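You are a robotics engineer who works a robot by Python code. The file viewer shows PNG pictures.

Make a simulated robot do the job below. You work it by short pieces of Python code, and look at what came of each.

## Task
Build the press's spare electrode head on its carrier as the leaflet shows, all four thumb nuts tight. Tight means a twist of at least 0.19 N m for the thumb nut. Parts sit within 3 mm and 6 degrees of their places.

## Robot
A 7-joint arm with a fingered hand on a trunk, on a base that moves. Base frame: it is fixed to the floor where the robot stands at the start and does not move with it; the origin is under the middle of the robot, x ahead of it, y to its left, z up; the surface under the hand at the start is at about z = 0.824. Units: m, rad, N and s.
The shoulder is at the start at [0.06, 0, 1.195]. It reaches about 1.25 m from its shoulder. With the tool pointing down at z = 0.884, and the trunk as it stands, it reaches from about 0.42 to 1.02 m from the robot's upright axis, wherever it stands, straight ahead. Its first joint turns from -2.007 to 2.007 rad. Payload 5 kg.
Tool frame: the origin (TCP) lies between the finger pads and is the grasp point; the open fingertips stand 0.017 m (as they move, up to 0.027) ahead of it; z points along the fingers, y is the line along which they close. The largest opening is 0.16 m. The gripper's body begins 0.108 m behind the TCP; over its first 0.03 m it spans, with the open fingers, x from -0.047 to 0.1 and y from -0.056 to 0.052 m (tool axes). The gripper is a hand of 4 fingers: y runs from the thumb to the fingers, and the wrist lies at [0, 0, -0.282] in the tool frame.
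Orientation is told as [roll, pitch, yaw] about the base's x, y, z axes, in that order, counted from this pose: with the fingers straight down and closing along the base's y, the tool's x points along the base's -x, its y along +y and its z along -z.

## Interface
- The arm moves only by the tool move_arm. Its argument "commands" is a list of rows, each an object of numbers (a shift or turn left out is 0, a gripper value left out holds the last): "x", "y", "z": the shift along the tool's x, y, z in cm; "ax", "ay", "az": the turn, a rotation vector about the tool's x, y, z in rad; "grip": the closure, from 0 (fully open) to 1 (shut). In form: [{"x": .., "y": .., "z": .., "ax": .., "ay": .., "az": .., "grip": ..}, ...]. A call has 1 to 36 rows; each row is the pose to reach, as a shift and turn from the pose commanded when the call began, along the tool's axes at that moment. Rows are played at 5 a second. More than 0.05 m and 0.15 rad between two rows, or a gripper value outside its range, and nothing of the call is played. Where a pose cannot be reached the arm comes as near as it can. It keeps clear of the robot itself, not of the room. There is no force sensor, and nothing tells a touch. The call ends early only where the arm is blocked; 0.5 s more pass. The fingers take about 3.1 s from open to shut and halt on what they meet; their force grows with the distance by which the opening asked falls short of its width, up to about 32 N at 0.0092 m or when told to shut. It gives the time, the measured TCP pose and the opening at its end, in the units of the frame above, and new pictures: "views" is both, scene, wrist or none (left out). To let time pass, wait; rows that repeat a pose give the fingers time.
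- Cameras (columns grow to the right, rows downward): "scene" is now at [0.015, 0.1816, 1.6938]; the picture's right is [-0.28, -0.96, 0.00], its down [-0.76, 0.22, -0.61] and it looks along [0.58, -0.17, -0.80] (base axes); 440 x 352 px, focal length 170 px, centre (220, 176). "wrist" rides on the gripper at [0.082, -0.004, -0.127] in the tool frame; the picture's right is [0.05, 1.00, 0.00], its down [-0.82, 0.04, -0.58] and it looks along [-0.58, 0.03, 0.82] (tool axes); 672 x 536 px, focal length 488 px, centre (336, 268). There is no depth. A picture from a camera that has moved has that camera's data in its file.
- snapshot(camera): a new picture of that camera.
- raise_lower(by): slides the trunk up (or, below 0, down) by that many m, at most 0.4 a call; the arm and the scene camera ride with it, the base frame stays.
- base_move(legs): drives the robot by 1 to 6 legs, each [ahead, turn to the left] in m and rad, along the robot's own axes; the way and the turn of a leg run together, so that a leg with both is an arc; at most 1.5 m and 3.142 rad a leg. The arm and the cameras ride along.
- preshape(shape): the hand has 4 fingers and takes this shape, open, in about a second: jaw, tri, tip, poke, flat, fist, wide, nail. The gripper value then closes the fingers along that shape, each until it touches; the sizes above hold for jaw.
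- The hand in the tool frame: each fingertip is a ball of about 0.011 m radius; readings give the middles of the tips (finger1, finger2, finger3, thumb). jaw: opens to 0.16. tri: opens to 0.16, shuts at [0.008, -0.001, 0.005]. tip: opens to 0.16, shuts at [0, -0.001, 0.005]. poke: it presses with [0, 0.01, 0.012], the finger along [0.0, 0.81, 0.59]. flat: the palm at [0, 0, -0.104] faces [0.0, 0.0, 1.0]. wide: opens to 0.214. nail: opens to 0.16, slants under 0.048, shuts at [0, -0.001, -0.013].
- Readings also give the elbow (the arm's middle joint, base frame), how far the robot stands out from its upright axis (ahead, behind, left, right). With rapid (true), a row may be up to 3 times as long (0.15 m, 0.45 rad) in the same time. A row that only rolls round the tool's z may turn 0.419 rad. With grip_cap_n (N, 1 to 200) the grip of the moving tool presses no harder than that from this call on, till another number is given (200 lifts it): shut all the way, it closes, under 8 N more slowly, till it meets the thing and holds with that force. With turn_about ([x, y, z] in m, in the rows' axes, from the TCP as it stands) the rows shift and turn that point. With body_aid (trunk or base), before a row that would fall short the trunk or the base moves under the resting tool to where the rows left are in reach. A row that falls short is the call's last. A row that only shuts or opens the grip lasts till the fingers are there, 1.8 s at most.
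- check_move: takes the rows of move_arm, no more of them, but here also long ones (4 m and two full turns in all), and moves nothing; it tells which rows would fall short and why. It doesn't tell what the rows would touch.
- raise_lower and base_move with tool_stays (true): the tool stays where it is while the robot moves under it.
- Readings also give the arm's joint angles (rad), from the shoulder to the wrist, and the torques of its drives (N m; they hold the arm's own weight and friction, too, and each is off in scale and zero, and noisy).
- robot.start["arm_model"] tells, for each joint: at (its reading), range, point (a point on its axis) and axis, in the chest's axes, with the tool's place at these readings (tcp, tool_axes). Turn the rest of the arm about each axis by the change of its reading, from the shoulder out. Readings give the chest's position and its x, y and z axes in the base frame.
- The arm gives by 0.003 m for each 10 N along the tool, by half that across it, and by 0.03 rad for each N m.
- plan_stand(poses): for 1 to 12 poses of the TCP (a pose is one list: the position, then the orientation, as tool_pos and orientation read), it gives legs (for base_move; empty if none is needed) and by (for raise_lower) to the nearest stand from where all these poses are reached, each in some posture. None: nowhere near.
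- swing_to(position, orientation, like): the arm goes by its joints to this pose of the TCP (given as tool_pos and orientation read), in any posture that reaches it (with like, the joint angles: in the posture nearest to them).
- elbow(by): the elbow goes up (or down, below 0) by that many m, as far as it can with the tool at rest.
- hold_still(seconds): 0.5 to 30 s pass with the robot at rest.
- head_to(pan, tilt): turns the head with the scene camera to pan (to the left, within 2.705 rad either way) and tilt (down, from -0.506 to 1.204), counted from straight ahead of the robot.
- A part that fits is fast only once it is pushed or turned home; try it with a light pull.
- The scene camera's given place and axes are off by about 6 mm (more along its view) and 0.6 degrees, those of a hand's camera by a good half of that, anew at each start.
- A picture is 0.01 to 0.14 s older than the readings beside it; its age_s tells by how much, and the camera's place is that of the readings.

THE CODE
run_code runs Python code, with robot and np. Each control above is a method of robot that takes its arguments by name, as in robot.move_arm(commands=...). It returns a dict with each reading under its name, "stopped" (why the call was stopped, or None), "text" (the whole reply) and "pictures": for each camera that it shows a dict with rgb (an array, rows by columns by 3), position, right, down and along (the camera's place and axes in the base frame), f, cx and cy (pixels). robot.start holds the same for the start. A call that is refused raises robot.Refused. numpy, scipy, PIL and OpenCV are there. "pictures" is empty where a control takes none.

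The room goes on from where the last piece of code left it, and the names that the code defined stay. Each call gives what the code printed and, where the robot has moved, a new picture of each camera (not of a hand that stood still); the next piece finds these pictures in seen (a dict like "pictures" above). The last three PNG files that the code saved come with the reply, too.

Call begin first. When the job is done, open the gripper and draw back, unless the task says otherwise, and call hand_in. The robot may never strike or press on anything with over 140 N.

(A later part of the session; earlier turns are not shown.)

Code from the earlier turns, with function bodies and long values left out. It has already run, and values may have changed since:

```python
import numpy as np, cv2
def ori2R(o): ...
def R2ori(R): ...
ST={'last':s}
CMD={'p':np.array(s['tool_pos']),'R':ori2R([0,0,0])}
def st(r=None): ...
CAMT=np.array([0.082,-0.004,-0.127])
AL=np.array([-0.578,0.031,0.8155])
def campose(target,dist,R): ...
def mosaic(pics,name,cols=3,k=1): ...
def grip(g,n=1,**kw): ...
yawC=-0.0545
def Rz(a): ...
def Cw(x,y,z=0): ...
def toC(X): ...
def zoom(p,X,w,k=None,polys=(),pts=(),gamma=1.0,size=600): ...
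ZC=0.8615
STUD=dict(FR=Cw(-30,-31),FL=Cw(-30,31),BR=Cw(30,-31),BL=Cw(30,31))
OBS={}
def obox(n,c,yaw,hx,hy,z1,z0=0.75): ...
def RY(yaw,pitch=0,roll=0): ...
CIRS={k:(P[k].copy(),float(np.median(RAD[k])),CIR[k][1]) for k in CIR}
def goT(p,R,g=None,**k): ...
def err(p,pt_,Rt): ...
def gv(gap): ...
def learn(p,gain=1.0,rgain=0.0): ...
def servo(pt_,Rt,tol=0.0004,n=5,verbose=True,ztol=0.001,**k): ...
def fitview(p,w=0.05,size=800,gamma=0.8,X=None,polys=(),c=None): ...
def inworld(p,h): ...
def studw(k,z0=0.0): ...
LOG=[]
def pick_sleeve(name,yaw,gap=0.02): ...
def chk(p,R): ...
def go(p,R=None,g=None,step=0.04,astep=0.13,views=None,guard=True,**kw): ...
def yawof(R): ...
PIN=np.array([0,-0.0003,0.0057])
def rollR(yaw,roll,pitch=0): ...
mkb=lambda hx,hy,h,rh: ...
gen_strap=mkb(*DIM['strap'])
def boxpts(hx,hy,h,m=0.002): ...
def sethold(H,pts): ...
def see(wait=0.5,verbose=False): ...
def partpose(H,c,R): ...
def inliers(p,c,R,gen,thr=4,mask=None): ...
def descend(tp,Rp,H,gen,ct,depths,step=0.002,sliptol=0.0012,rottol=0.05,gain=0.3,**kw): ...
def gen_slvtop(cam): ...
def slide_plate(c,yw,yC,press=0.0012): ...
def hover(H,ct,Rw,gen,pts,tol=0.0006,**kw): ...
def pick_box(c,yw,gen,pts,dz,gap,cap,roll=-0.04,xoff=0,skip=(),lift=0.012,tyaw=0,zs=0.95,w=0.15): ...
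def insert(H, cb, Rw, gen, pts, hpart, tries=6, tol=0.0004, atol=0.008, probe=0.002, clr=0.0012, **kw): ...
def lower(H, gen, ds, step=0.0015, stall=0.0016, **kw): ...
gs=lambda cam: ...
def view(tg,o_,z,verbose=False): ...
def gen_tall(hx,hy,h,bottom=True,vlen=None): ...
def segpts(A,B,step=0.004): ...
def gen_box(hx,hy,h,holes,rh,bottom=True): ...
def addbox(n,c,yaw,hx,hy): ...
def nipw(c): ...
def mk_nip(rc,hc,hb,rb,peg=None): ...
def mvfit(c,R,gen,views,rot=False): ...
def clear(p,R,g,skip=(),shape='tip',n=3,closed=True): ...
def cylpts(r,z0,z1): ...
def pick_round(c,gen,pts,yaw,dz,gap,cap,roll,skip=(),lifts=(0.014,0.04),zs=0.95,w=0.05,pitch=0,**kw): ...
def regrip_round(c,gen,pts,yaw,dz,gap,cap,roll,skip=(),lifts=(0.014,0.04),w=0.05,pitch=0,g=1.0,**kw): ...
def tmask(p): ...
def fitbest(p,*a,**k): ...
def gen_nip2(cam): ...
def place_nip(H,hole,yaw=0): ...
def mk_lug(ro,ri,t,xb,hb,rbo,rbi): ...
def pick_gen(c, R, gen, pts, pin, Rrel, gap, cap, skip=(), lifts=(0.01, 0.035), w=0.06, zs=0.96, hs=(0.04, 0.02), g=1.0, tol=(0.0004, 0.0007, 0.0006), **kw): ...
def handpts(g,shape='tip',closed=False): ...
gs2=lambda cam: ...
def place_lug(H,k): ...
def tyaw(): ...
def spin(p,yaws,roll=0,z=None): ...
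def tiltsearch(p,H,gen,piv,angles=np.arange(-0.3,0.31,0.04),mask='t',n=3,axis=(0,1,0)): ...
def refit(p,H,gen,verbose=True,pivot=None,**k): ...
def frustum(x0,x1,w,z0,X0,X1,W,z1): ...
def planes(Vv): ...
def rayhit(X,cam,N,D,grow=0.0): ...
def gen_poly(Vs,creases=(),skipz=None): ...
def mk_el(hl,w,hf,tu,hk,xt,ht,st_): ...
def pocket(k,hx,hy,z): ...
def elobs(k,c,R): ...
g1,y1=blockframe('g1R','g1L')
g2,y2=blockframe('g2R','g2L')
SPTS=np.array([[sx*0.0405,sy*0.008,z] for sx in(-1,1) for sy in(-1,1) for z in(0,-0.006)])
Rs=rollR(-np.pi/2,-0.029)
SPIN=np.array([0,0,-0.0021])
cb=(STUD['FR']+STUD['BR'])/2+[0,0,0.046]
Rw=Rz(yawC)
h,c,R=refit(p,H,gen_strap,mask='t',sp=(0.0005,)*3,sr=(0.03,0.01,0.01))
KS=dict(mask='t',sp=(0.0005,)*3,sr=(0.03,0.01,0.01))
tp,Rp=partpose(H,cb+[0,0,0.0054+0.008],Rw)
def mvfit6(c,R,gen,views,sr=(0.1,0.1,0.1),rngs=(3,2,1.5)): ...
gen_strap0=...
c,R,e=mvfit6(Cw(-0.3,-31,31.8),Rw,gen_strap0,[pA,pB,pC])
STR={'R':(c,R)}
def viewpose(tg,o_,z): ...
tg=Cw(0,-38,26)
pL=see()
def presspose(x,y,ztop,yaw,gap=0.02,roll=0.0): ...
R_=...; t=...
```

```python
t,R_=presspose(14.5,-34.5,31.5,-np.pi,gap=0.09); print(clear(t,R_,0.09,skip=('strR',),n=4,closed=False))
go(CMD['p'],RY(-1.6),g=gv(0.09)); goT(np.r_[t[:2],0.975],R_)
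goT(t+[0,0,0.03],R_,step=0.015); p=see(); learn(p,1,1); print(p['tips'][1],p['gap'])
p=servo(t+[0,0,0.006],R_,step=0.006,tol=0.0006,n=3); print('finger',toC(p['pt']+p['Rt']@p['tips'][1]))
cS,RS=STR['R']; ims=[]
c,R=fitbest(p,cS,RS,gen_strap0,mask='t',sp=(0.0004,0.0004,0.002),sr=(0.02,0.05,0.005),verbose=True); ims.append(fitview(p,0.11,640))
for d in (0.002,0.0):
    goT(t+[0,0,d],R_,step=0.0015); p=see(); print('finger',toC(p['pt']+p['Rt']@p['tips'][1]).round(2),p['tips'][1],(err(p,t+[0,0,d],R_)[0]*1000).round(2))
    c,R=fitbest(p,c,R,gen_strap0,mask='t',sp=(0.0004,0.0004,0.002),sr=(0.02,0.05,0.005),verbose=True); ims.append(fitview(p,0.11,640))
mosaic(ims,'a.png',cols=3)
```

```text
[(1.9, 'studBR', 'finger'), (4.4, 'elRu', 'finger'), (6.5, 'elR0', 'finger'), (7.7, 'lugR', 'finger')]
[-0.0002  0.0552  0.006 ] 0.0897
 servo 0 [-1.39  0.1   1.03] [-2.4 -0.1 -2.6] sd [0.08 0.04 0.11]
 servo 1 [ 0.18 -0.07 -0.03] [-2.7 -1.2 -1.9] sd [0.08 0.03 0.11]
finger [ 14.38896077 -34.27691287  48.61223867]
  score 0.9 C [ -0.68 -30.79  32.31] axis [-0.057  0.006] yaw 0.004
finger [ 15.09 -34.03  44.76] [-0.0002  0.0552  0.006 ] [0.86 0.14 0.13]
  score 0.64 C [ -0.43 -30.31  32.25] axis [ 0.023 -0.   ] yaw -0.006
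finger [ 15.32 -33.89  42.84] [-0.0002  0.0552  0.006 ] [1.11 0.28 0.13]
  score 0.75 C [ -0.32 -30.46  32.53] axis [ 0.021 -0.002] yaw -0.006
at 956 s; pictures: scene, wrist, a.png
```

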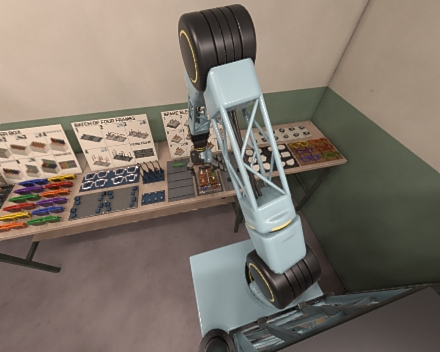

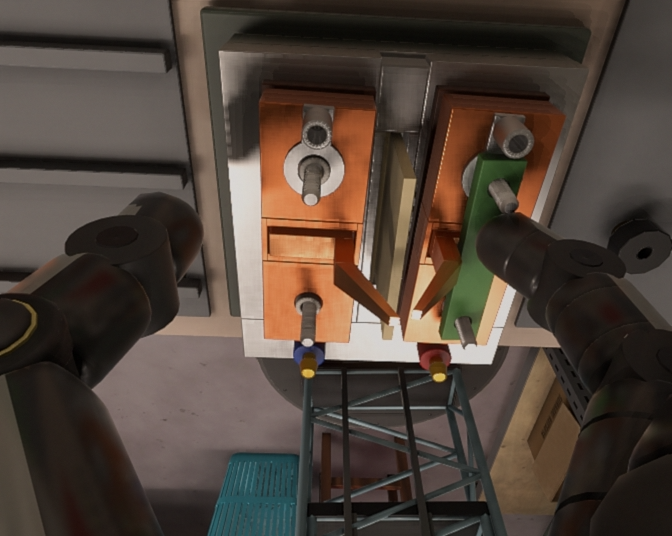

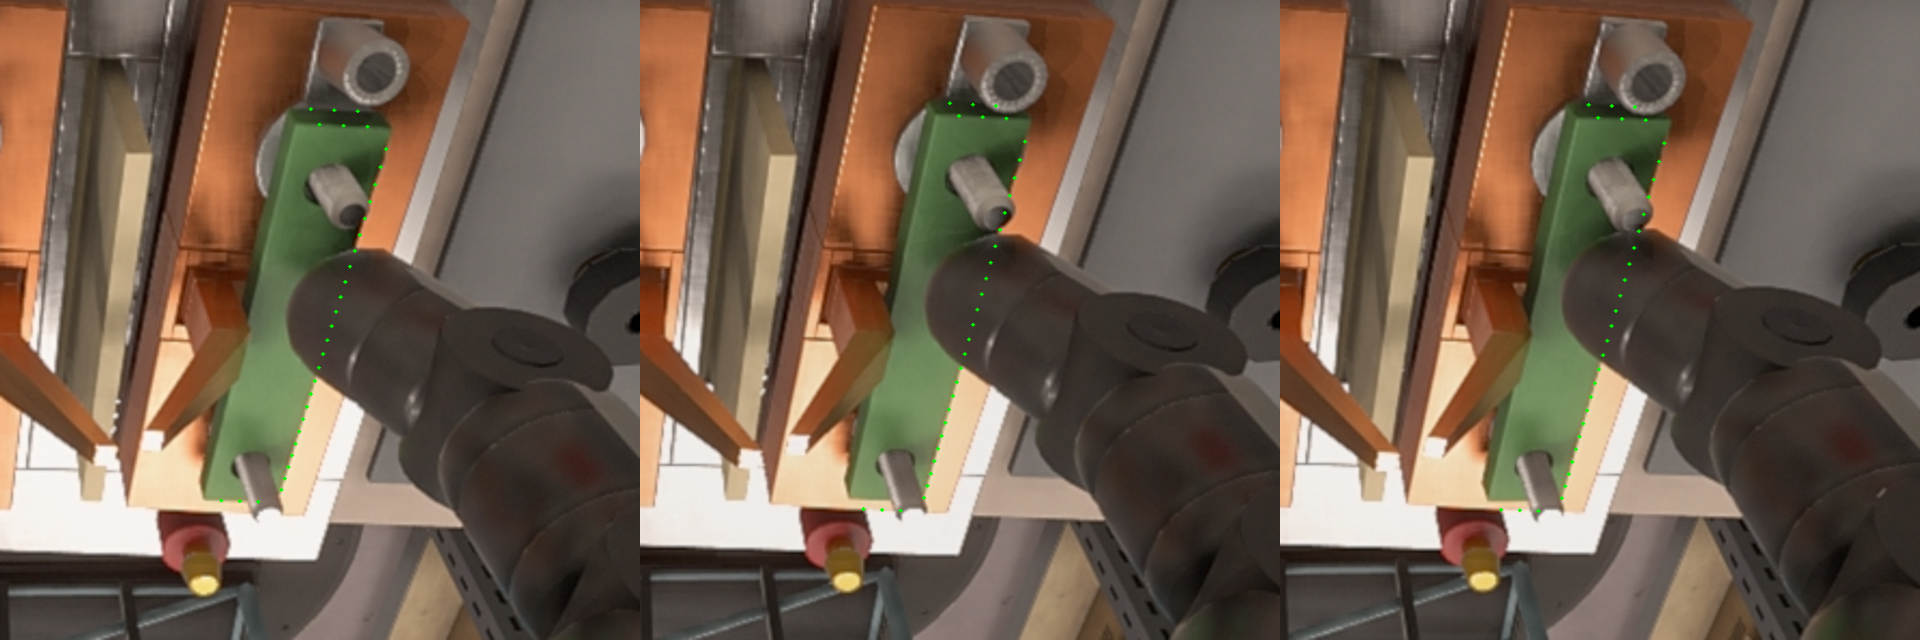

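```python
go(CMD['p']+[0,0,0.012],step=0.004); pA=see(); go(np.r_[CMD['p'][:2],0.975],step=0.015); grip(gv(0.11),1)
tg=Cw(0,-31,30)
pB=view(tg,[0,0.1,-1.7],0.97)
pC=view(tg,[0,0.1,-0.05],0.965)
c,R,e=mvfit6(Cw(-0.3,-30.8,31.2),Rw,gen_strap0,[pA,pB,pC]); print(toC(c),R[:,2],yawof(R)-yawC,e); STR['R']=(c,R)
ims=[]
for q in (pA,pB,pC): q['fit']=(c,R,gen_strap0); ims.append(fitview(q,0.11,640))
mosaic(ims,'a.png',cols=3)
```

```text
[ -0.46443298 -30.90188857  31.02208553] [-8.91688022e-04 -1.43222076e-02  9.99897034e-01] 0.003376091830549023 0.17811505823746412
at 966 s; pictures: scene, wrist, a.png
```

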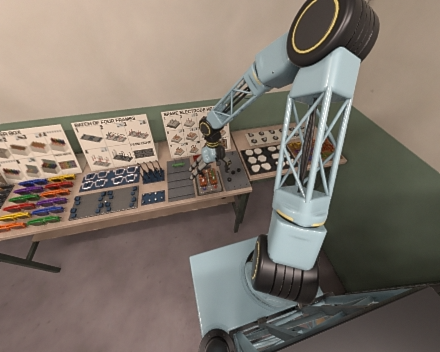

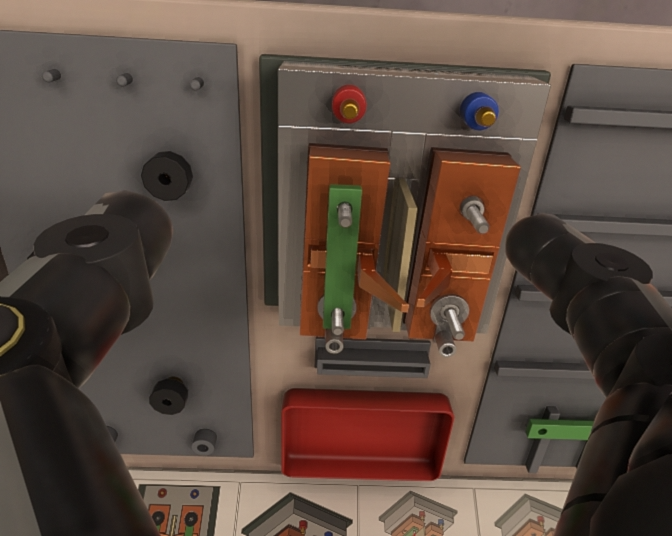

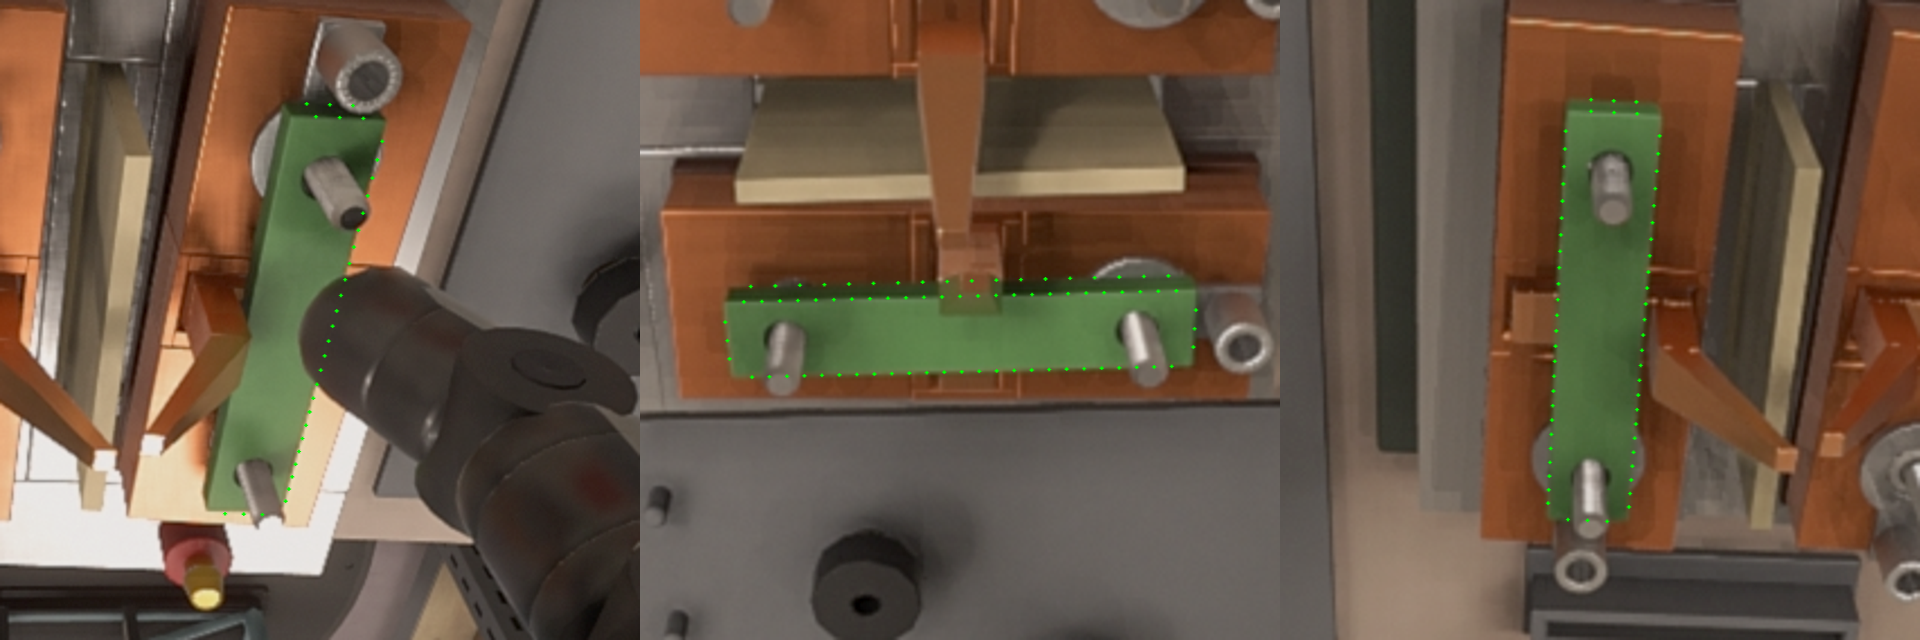

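```python
obox('strR',Cw(-0.4,-31,0),yawC,0.04,0.0075,ZC+0.031)
for k in ('railA','railB','railC','railD'): print(k,toC(np.r_[OBS[k][1],OBS[k][-1]]).round(1),OBS[k][3:5])
print(toC(g1),y1-yawC)
Rx=rollR(0,-0.07); XPIN=np.array([0.0015,0,-0.0015])
for c_ in (g1,g2+[0,0,0.003],g2):
    Rg=Rz(y1)@Rx; gp=c_+Rz(y1)@XPIN-Rg@(PIN+[0,0.0008,0]); print(clear(gp,Rg,0.027,skip=('g1',),n=5))
```

```text
railA [-70.  168.  -26.2] (0.004, 0.075)
railB [ -5.  168.  -26.2] (0.004, 0.075)
railC [ 57.  168.  -26.2] (0.004, 0.075)
railD [122.  168.  -26.2] (0.004, 0.075)
[169.32241363 166.92192101 -21.20415082] 1.5719141747604026
[(0.1, 'table', 'thumb'), (6.2, 'railC', 'f3c'), (6.5, 'railD', 'finger'), (35.1, 'leaflet', 'thumb'), (44.4, 'temples', 'body')]
[(0.9, 'leaflet', 'thumb'), (2.3, 'railD', 'f1c'), (3.0, 'table', 'thumb'), (31.8, 'railC', 'f3'), (49.6, 'tholder', 'f3c')]
[(-0.7, 'railD', 'f1c'), (-0.6, 'leaflet', 'thumb'), (0.0, 'table', 'thumb'), (29.6, 'railC', 'f3'), (48.8, 'tholder', 'f3c')]
at 966 s; pictures: none, as the robot has not moved
```

```python
gN=Cw(202,167,toC(g1)[2])
for c_ in (gN+[0,0,0.003],gN):
    Rg=Rz(y1)@Rx; gp=c_+Rz(y1)@XPIN-Rg@(PIN+[0,0.0008,0]); print(clear(gp,Rg,0.02,skip=('g1',),n=4))
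Rg=Rz(y1)@Rs; gp=gN+SPIN-Rg@(PIN+[0,0.0008,0]); print(clear(gp,Rg,0.094,skip=('g1',),n=4))
for k in ('g1R','g1L'): CIRS.pop(k,None)
go(np.r_[CMD['p'][:2],0.975]); go(np.r_[Cw(100,80,0)[:2],0.975],RY(1.5),g=gv(0.03))
H,gp,Rg,ims=pick_gen(g1,Rz(y1),gen_strap,SPTS,XPIN,Rx,0.027,7,skip=('g1',),lifts=(0.003,),w=0.13,zs=0.975,g=1.0,tol=(0.0012,0.001,0.0006),mask='t')
mosaic(ims,'a.png',cols=2); st()
```

```text
[(3.3, 'table', 'thumb'), (5.7, 'railD', 'f1c'), (10.7, 'leaflet', 'thumb'), (26.4, 'railC', 'f3')]
[(0.3, 'table', 'thumb'), (3.3, 'railD', 'f1c'), (9.2, 'leaflet', 'thumb'), (23.8, 'railC', 'f3')]
[(-0.4, 'table', 'thumb'), (3.1, 'temples', 'f1'), (7.1, 'tholder', 'f1c'), (11.4, 'post2', 'f1c')]
[(0.1, 'table', 'thumb'), (6.2, 'railC', 'f3c'), (6.5, 'railD', 'finger'), (35.1, 'leaflet', 'thumb')]
  pre [-0.19  0.88 -0.86] 0.49
  pre [-0.24  0.9  -1.3 ] 0.5
  pre [-1.25 -0.05 -0.38] 0.54
  pre [-1.14  0.58 -0.42] 0.53
0.0134 [[0.0296, 0.1015, 0.0025], [0.0001, 0.0148, 0.0062], [-0.0303, 0.0992, 0.0026], [0.0, -0.0191, 0.0035]]
  score 0.5 C [171.07 166.68 -19.92] axis [0.125 0.002] yaw 1.57
  score 0.57 C [171.32 166.38 -17.41] axis [0.139 0.008] yaw 1.569
[ 2.12688638 -0.21397657  1.90679181] [-0.01231386 -0.06715708 -0.99766642] 0.0134
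t 983.0 pos [0.8127, 0.237, 0.8469] ori [0.073, 0.002, 1.516] gap 0.0134 q [0.19, 1.246, 0.908, 1.319, -0.962, 1.108, -2.243] cmd [0.8135 0.2368 0.8442]
at 983 s; pictures: scene, wrist, a.png
```

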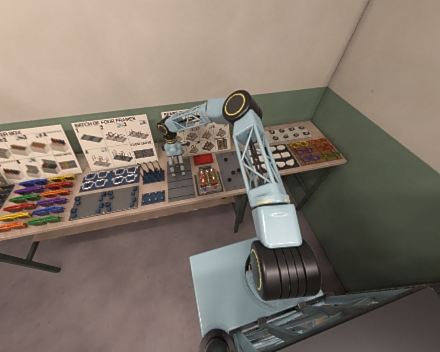

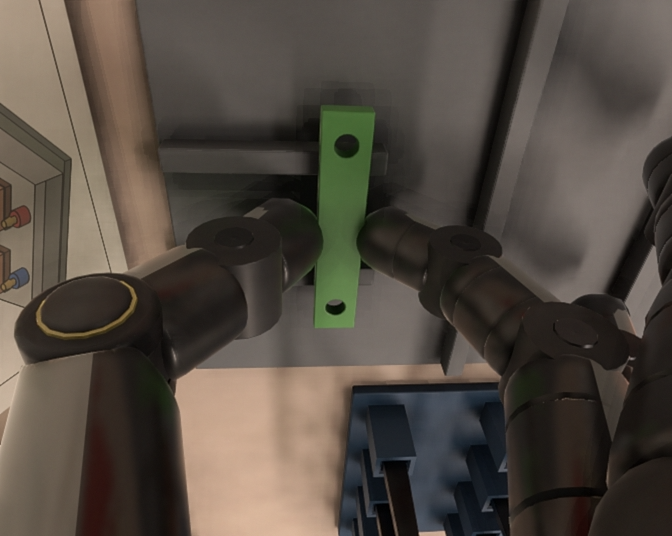

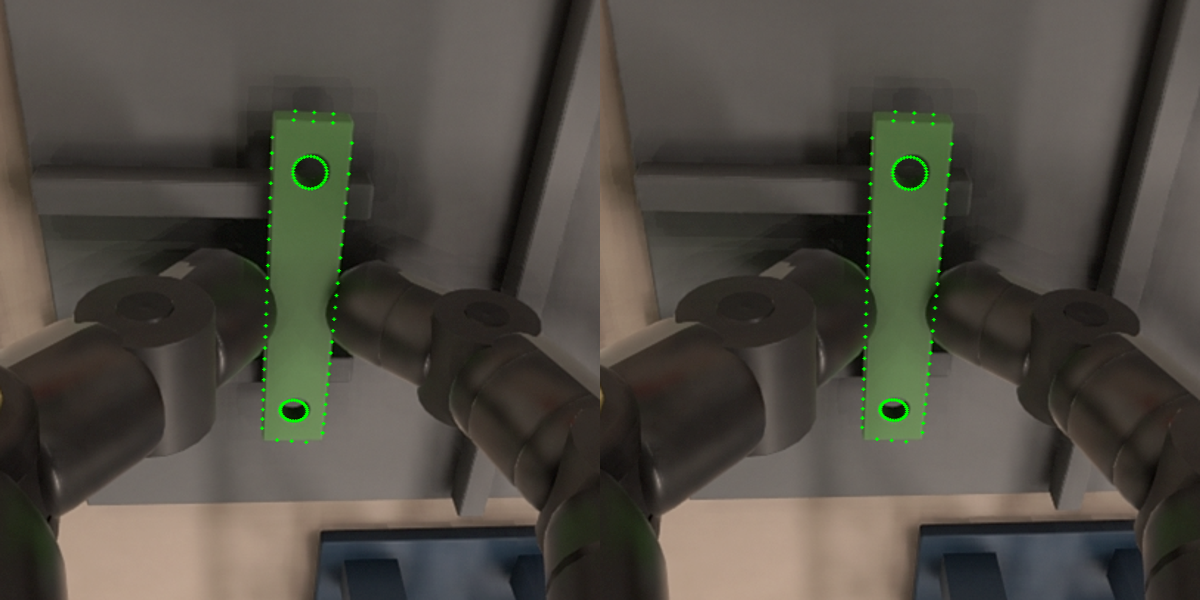

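```python
dv=Rz(yawC)@[0.032,-0.003,0]
goT(gp+dv+[0,0,0.003],Rg,step=0.006); goT(gp+dv+[0,0,0.0006],Rg,step=0.0015); p=see(); print(toC(inworld(p,H)[0]))
grip(gv(0.027),3); sethold(None,None); go(CMD['p']+[0,0,0.02],step=0.005); p=see()
c,R=fitbest(p,Cw(202,163.5,toC(g1)[2]),Rz(y1),gen_strap,mask='t',sp=(0.003,0.003,0.0003),sr=(0.003,0.003,0.05),verbose=True); ims=[fitview(p,0.13,600)]
go(CMD['p']+[-0.02,-0.06,0.07],step=0.02); go(np.r_[CMD['p'][:2],0.975]); go(CMD['p'],RY(-0.05),g=gv(0.094))
gN=np.r_[c[:2],g1[2]]; yN=yawof(R)
Rg=Rz(yN)@Rs; gp=gN+SPIN-Rg@(PIN+[0,0.0008,0]); print(clear(gp,Rg,0.094,n=4))
mosaic(ims,'a.png',cols=1)
```

```text
[203.99200155 164.69390648 -17.75610645]
  score 0.54 C [203.4  163.66 -21.14] axis [0. 0.] yaw 1.565
[(-0.4, 'table', 'thumb'), (5.6, 'temples', 'f1'), (8.9, 'tholder', 'f1c'), (11.7, 'leaflet', 'f3c')]
at 995 s; pictures: scene, wrist, a.png
```

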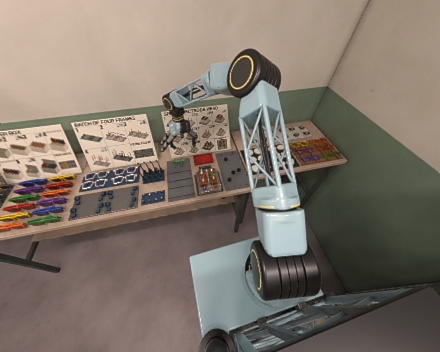

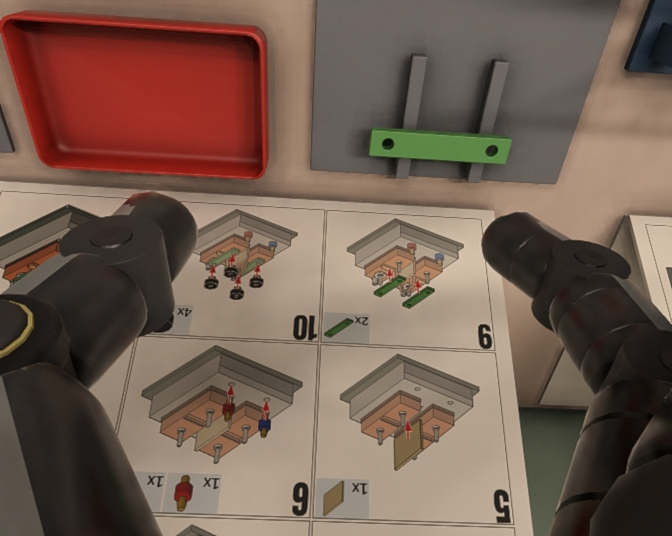

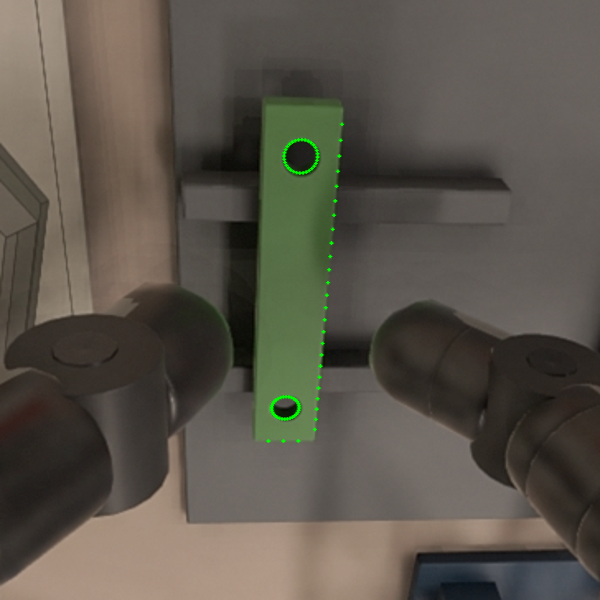

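```python
p=see(); c,R=fitbest(p,gN,Rz(yN),gen_strap,mask='t',sp=(0.001,0.001,0.0001),sr=(0.003,0.003,0.03),verbose=True); gN=np.r_[c[:2],g1[2]]; yN=yawof(R)
H,gp,Rg,ims=pick_gen(gN,Rz(yN),gen_strap,SPTS,SPIN,Rs,0.094,8,lifts=(0.008,),w=0.13,zs=0.975,g=gv(0.066),tol=(0.001,0.001,0.0006),mask='t')
mosaic(ims,'a.png',cols=2); st()
assert 0.072<ST['last']['finger_gap']<0.078
go(CMD['p']+[0,-0.01,0.025],step=0.01); go(np.r_[CMD['p'][:2]-[0.005,0.06],0.92],step=0.015); go(np.r_[CMD['p'][:2]-[0.03,0.04],0.975],step=0.02)
cb=(STUD['FL']+STUD['BL'])/2+[0,0,0.046]; Rw=Rz(yawC)
tp,Rp=partpose(H,cb+[0,0,0.0054-0.003],Rw); print(R2ori(Rp),toC(tp),clear(tp,Rp,0.0745,n=5),clear(tp,Rp,0.09,n=3))
tp,Rp=partpose(H,cb+[0,0,0.0054+0.03],Rw)
goT(np.r_[tp[:2],0.975],Rp,step=0.025,astep=0.1); goT(tp,Rp,step=0.015); p=see(); learn(p,1,1)
h,c,R=refit(p,H,gen_strap,**KS); print(h[0]*1000,h[1][:,2])
mosaic([fitview(p,0.12,1000,polys=studw('FL')+studw('BL'))],'b.png',cols=1)
```

```text
score 0.81 C [202.38 163.99 -21.2 ] axis [-0. -0.] yaw 1.568
[(-0.4, 'table', 'thumb'), (4.2, 'temples', 'f1'), (7.7, 'tholder', 'f1c'), (12.2, 'post2', 'f1c')]
  pre [ 0.61 -0.53 -0.06] 0.68
0.0744 [[0.0299, 0.0966, 0.0042], [0.0003, 0.0476, 0.0055], [-0.0299, 0.0964, 0.0032], [-0.0006, -0.0503, 0.0039]]
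  score 0.7 C [202.68 163.57 -21.3 ] axis [-0.002 -0.007] yaw 1.57
  score 0.68 C [203.9  164.17 -12.82] axis [-0.003 -0.017] yaw 1.589
[-1.23441208  1.27212188  3.64310463] [ 9.51845951e-04  8.59417136e-03 -9.99962616e-01] 0.0927
t 1005.1 pos [0.8467, 0.2288, 0.853] ori [0.027, -0.002, -0.058] gap 0.0927 q [0.072, 1.126, 0.623, 1.297, -0.688, 0.923, -0.827] cmd [0.8452 0.2297 0.8501]
Traceback (most recent call last):
  File "code110", line 5, in <module>
    assert 0.072<ST['last']['finger_gap']<0.078
           ^^^^^^^^^^^^^^^^^^^^^^^^^^^^^^^^^^^^
AssertionError
at 1005 s; pictures: scene, wrist, a.png
```

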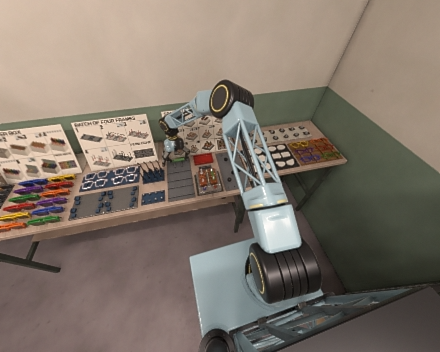

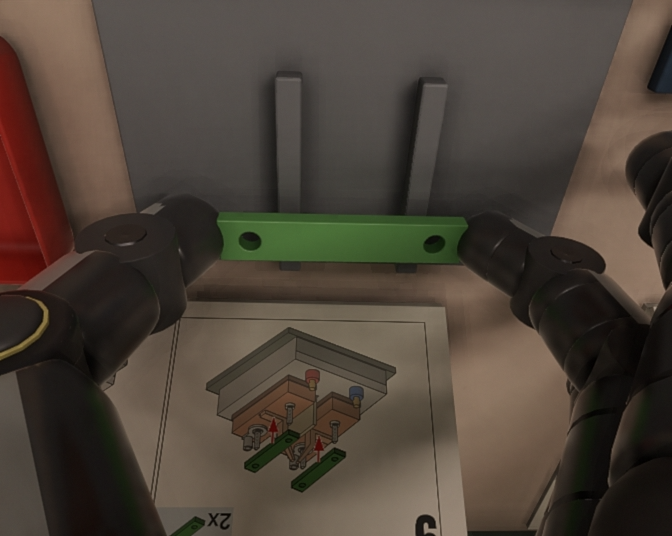

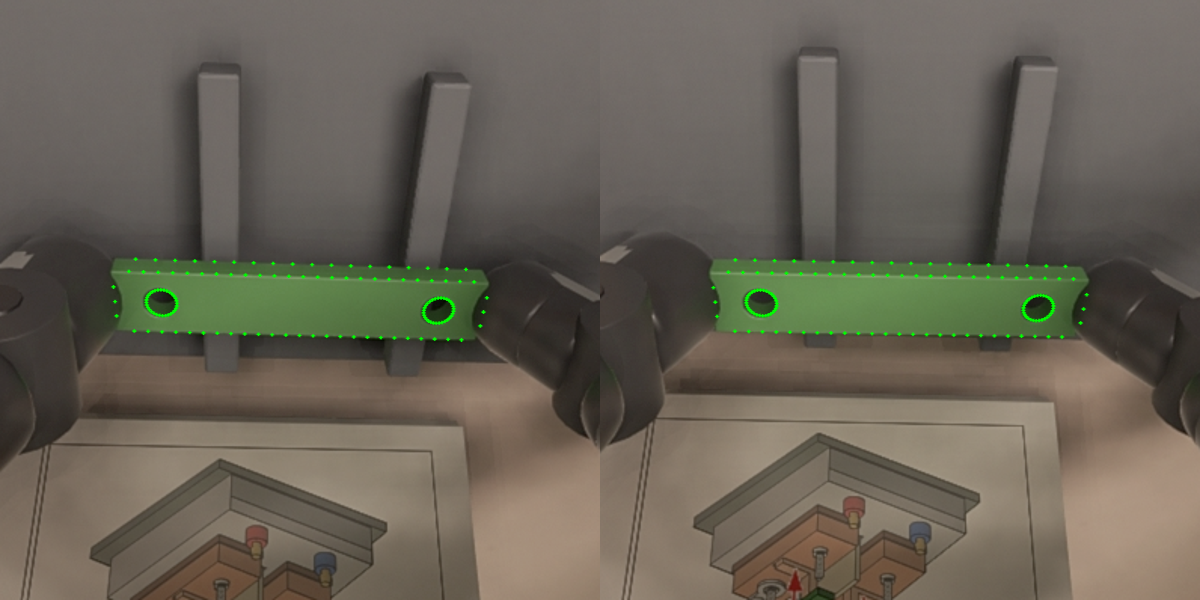

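```python
print(ST['last']['text'])
p=see(1.0); print(p['gap'],p['tips'].tolist()); h,c,R=refit(p,H,gen_strap,**KS); print(h[0]*1000,h[1][:,2],h[1][:,0])
mosaic([LOG[-3],LOG[-2],p],'a.png',cols=2)
```

```text
t: 1005.1
tool_pos: [0.8467, 0.2288, 0.853]
orientation: [0.027, -0.002, -0.058]
finger_gap: 0.0927
shape: tip
fingertips: [[0.0306, 0.0942, 0.005], [0.0004, 0.0477, 0.0065], [-0.0304, 0.0946, 0.0034], [-0.0006, -0.0503, 0.0039]]
joint angles: [0.072, 1.126, 0.623, 1.297, -0.688, 0.923, -0.827]
joint torques: [-0.72, -51.38, 9.85, -9.11, -0.32, -0.12, -0.19]
elbow: [0.5277, -0.0059, 1.3795]
trunk travel left (down, up): [-0.55, 0.44]
robot x, y, heading: [-0.0009, 0.0019, 0.0]
stands out: [0.913, 0.31, 0.35, 0.35]
chest position: [0.0003, 0.0008, 1.1943]
chest axes: [[1.0, 0.0, -0.0002], [0.0, 1.0, -0.0001], [0.0002, 0.0001, 1.0]]
head pan, tilt: [-0.279, 0.92]
0.0927 [[0.0306, 0.0942, 0.005], [0.0004, 0.0477, 0.0065], [-0.0304, 0.0946, 0.0034], [-0.0006, -0.0503, 0.0039]]
  score 0.68 C [203.91 164.17 -12.82] axis [-0.004 -0.016] yaw 1.589
[-1.22347194  1.2915723   3.61736185] [ 0.001944    0.00950774 -0.99995291] [0.02286369 0.99969298 0.00954972]
at 1006 s; pictures: scene, wrist, a.png
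```

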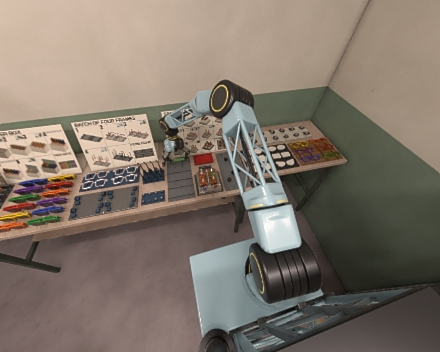

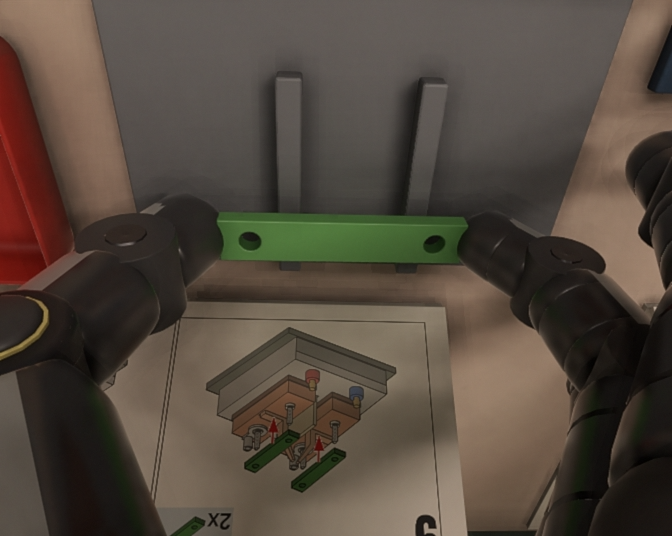

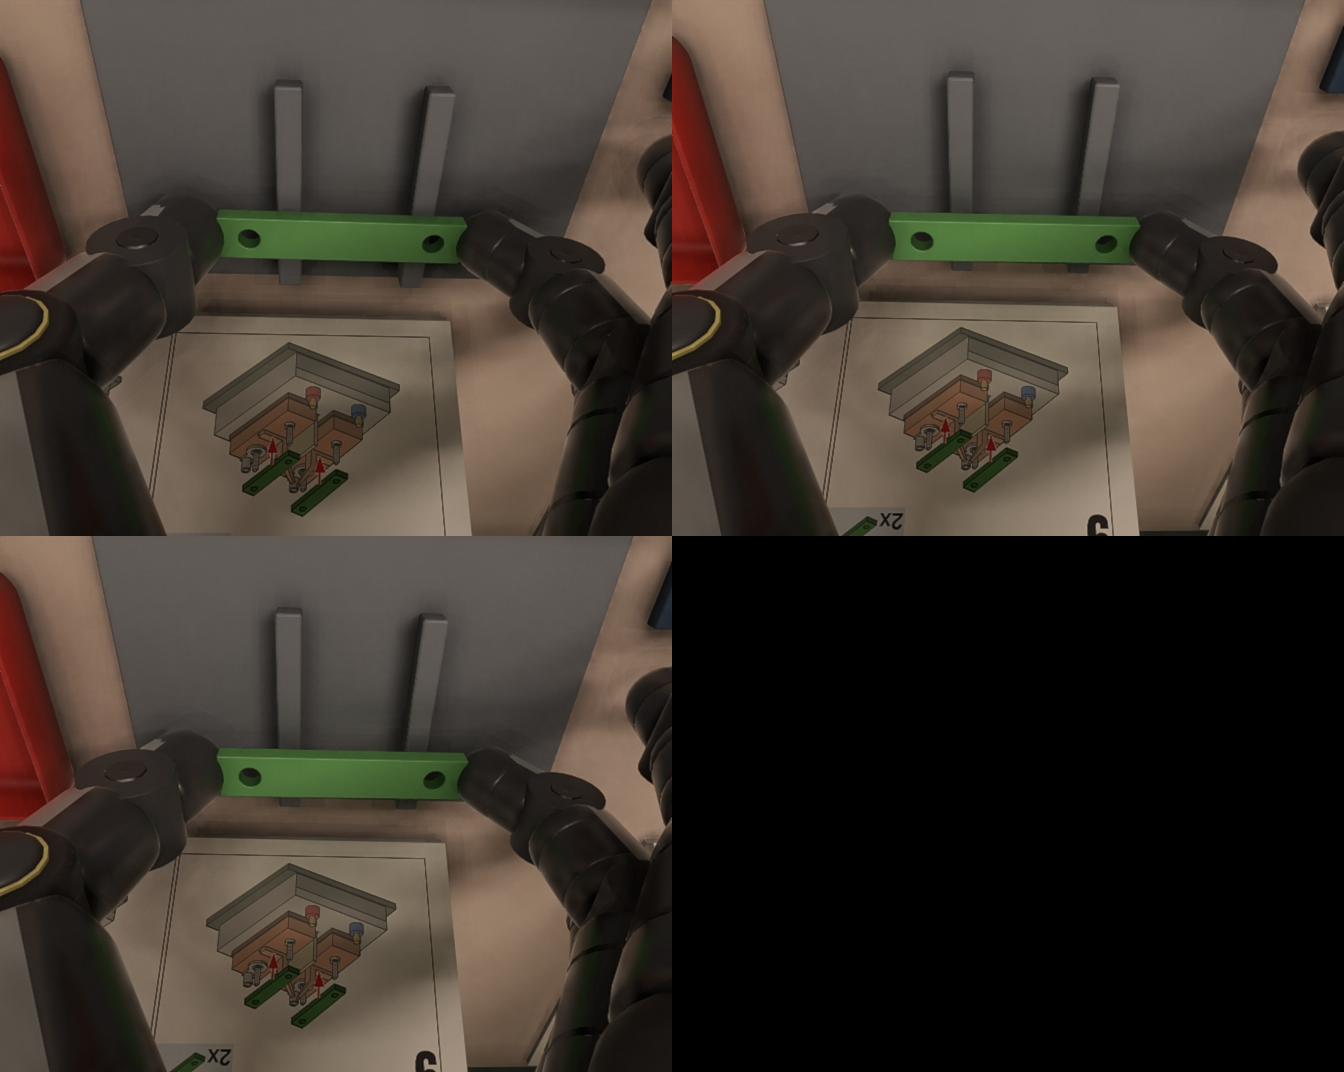

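```python
H=h; sethold(H,SPTS)
go(CMD['p']+[0,-0.02,0.012],step=0.006); p=see(); h,c,R=refit(p,H,gen_strap,**KS); print(h[0]*1000,p['gap'],p['tips'][[1,3]].tolist())
assert np.linalg.norm(h[0]-H[0])<0.001 and p['score']>0.5
go(np.r_[CMD['p'][:2]-[0.005,0.06],0.92],step=0.015); go(np.r_[CMD['p'][:2]-[0.03,0.04],0.975],step=0.02)
cb=(STUD['FL']+STUD['BL'])/2+[0,0,0.046]; Rw=Rz(yawC)
tp,Rp=partpose(H,cb+[0,0,0.0054-0.003],Rw); print(R2ori(Rp),toC(tp),clear(tp,Rp,0.0745,n=5),clear(tp,Rp,0.09,n=3))
tp,Rp=partpose(H,cb+[0,0,0.0054+0.03],Rw)
goT(np.r_[tp[:2],0.975],Rp,step=0.025,astep=0.1); goT(tp,Rp,step=0.015); p=see(); learn(p,1,1)
h,c,R=refit(p,H,gen_strap,**KS); print(h[0]*1000,h[1][:,2],p['gap'])
mosaic([fitview(p,0.12,1000,polys=studw('FL')+studw('BL'))],'b.png',cols=1)
```

```text
score 0.68 C [203.85 143.66  -0.79] axis [-0.002 -0.009] yaw 1.584
[-1.15827183  1.36118497  3.52318154] 0.0927 [[0.0004, 0.0477, 0.0065], [-0.0006, -0.0503, 0.0039]]
[ 0.0095079   0.001944   -1.64816205] [-1.29774747 32.24645886 52.00729001] [(-1.0, 'lugLb', 'finger'), (2.5, 'studBL', 'finger'), (6.2, 'studFL', 'thumb'), (11.7, 'lugL', 'finger'), (13.0, 'slvBL', 'finger')] [(-0.5, 'lugLb', 'finger'), (10.3, 'studBL', 'finger'), (13.9, 'studFL', 'thumb')]
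  score 0.7 C [-1.32 31.21 81.9 ] axis [0.006 0.009] yaw 0.001
[-1.16398453  1.01379329  3.46695755] [ 0.01425065  0.01291977 -0.99981498] 0.0926
at 1016 s; pictures: scene, wrist, b.png
```

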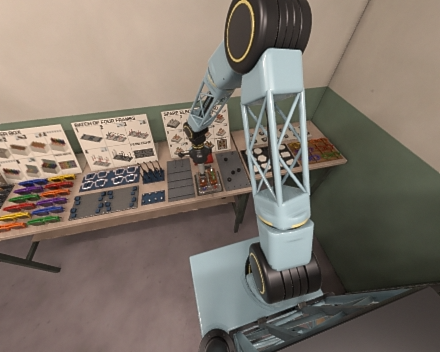

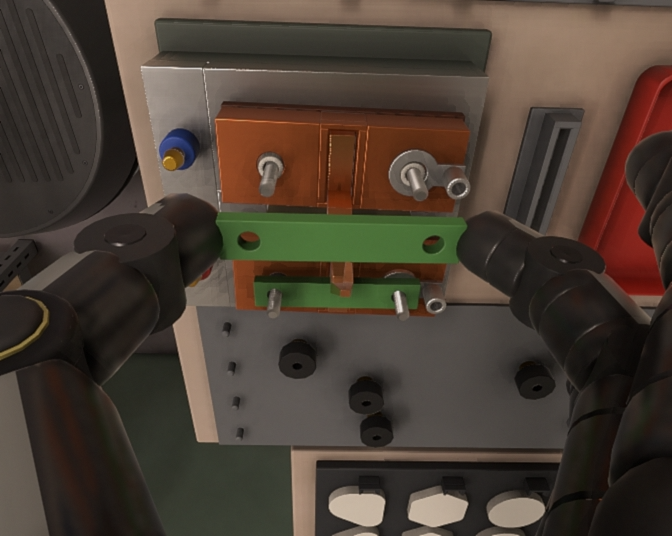

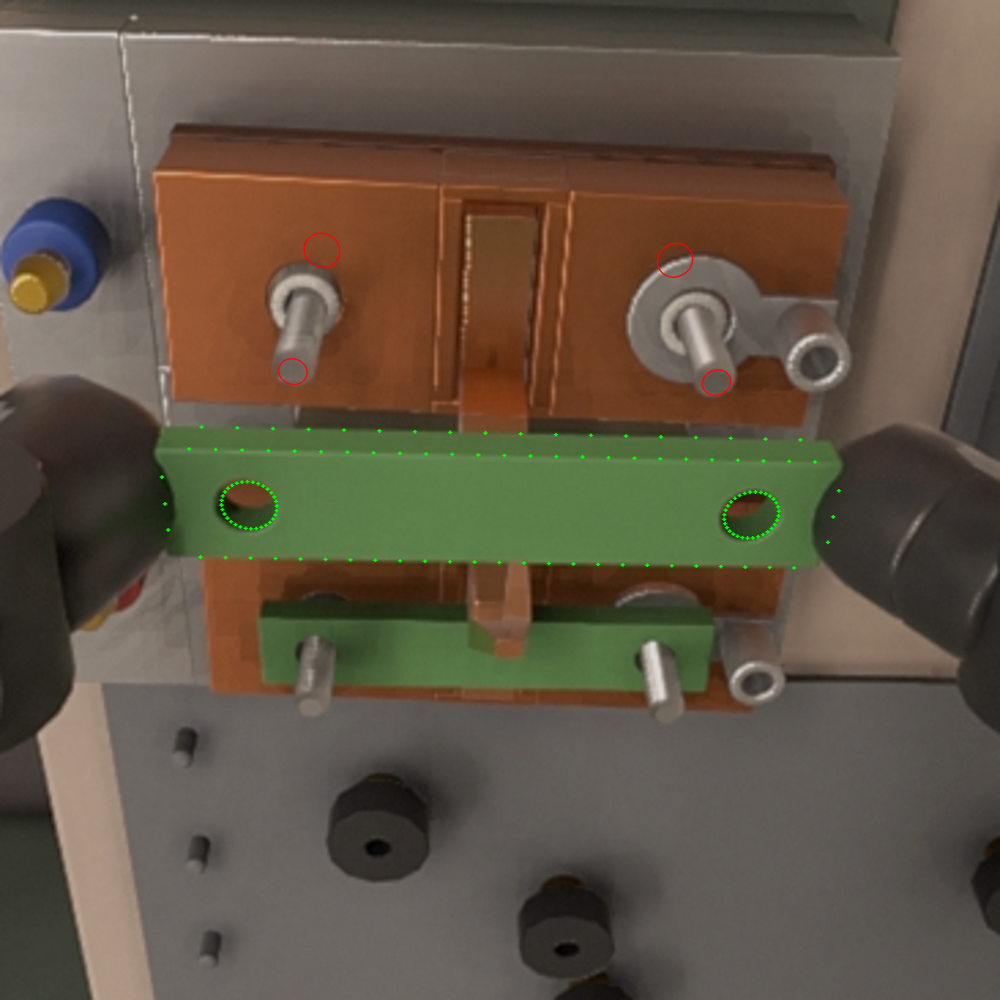

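```python
H=(h[0],H[1]); sethold(H,SPTS)
tp,Rp=partpose(H,cb+[0,0,0.0054+0.008],Rw); goT(tp,Rp,step=0.008); p=see(); learn(p,0.8,0.5); print(err(p,tp,Rp),p['sd'])
CIRS.pop('tipFL'); CIRS.pop('tipBL')
H,p,ok=insert(H,cb,Rw,gen_strap,SPTS,0.0054,tries=2,tol=0.0005,atol=0.008,probe=0.0025,clr=0.0015,**KS); print(ok,p['sd'])
mosaic([fitview(p,0.12,1200,polys=studw('FL')+studw('BL'))],'a.png',cols=1)
```

```text
(array([-4.90723895e-05,  5.88902150e-05,  8.83977775e-06]), array([ 0.0034293 ,  0.0018396 , -0.00366501])) [5.71710129e-05 7.60232332e-05 7.82757449e-05]
  aim [-0.16 -0.31 -0.07] [-0.018  0.002 -0.008] 0.68
  aim [ 0.96 -0.26  0.62] [-0.009  0.003 -0.002] 0.7
  aim [ 0.1   0.41 -0.51] [-0.001  0.006 -0.005] 0.69
 probe 0 [-0.22  0.7  -1.06] [-0.063  0.01  -0.009] slip [ 0.15 -0.07 -0.23]
  aim [0.73 0.85 0.2 ] [-0.003  0.012 -0.01 ] 0.7
  aim [-0.38  0.3   0.06] [-0.     0.015 -0.011] 0.7
  aim [-0.    0.6   0.06] [ 0.006  0.005 -0.003] 0.7
  aim [ 0.22  0.45 -0.28] [-0.005 -0.001 -0.004] 0.71
 probe 1 [ 0.15 -0.9  -1.78] [ 0.003 -0.001 -0.005] slip [-0.    0.02 -0.  ]
True [4.88966286e-05 8.18142183e-05 7.28312586e-05]
at 1028 s; pictures: scene, wrist, a.png
```

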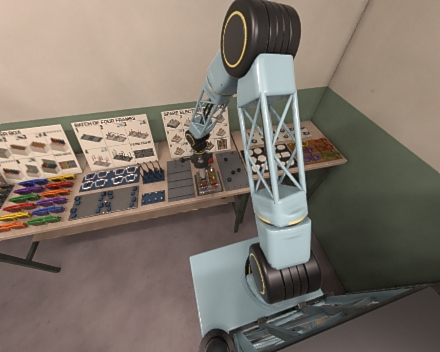

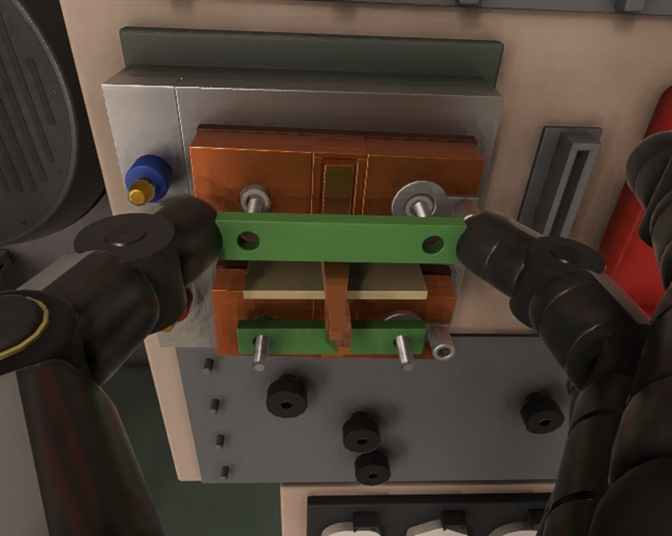

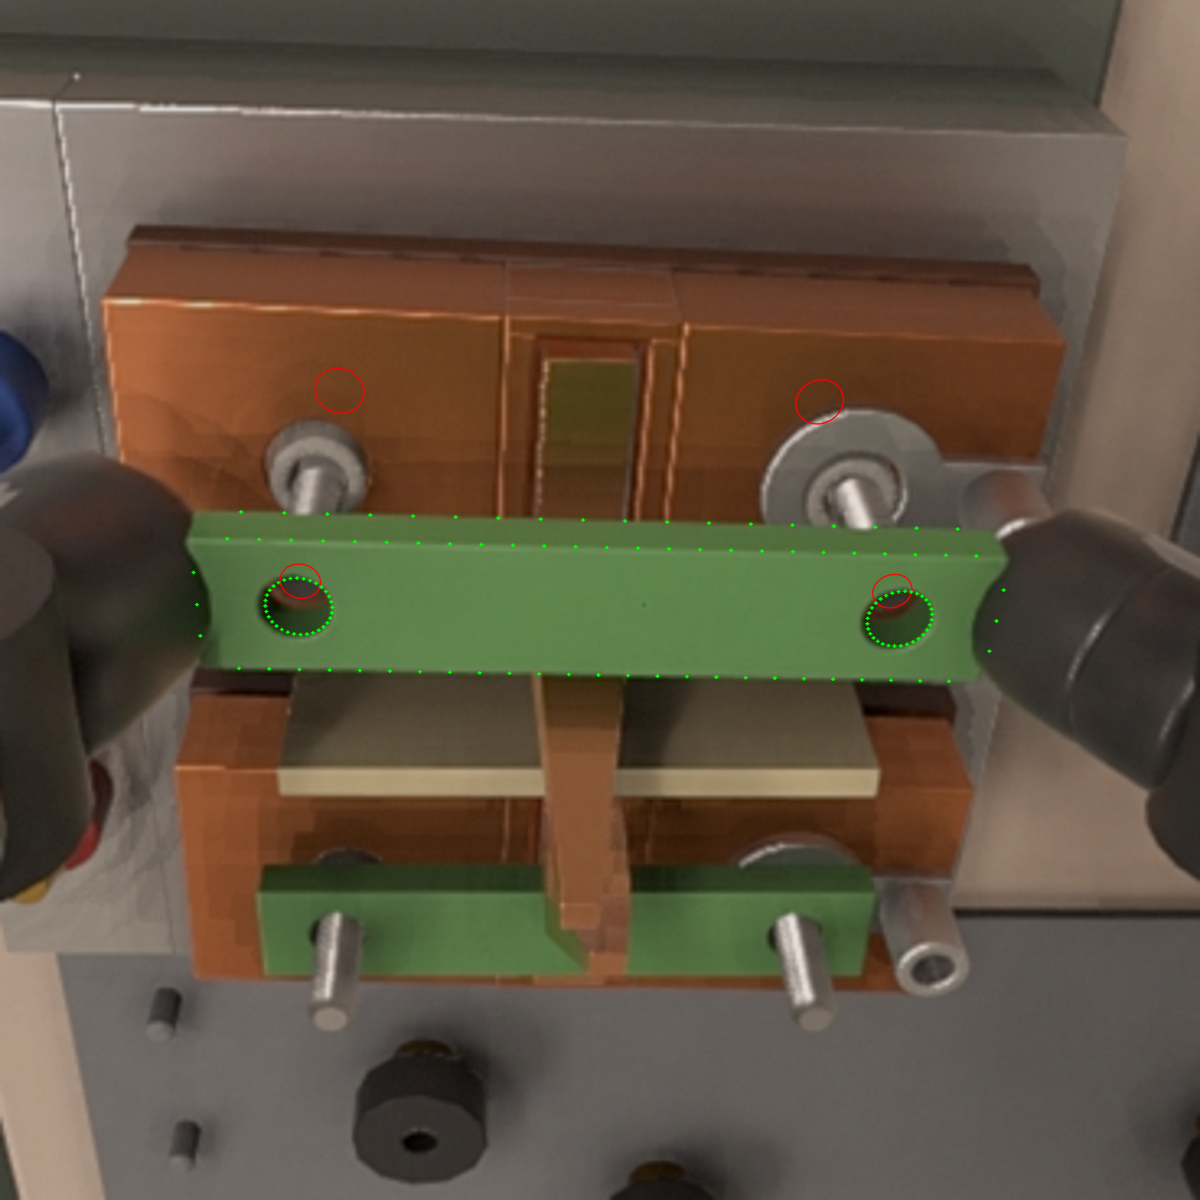

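```python
go(CMD['p']+Rz(yawC)@[0,0.0003,0],step=0.001)
H,p,ok=lower(H,gen_strap,[0.0018],**KS); print(ok,p['tips'].tolist())
mosaic([fitview(p,0.12,1200,polys=studw('FL')+studw('BL'))],'a.png',cols=1)
```

```text
down 1.8 C [ 0.55 31.41 49.2 ] lag 1.36 tool lag 0.99 axis [-0.004  0.049] yaw -0.007 0.69
True [[0.0306, 0.0942, 0.005], [0.0001, 0.0484, 0.0063], [-0.0304, 0.0946, 0.0034], [-0.0006, -0.0503, 0.0039]]
at 1030 s; pictures: scene, wrist, a.png
```

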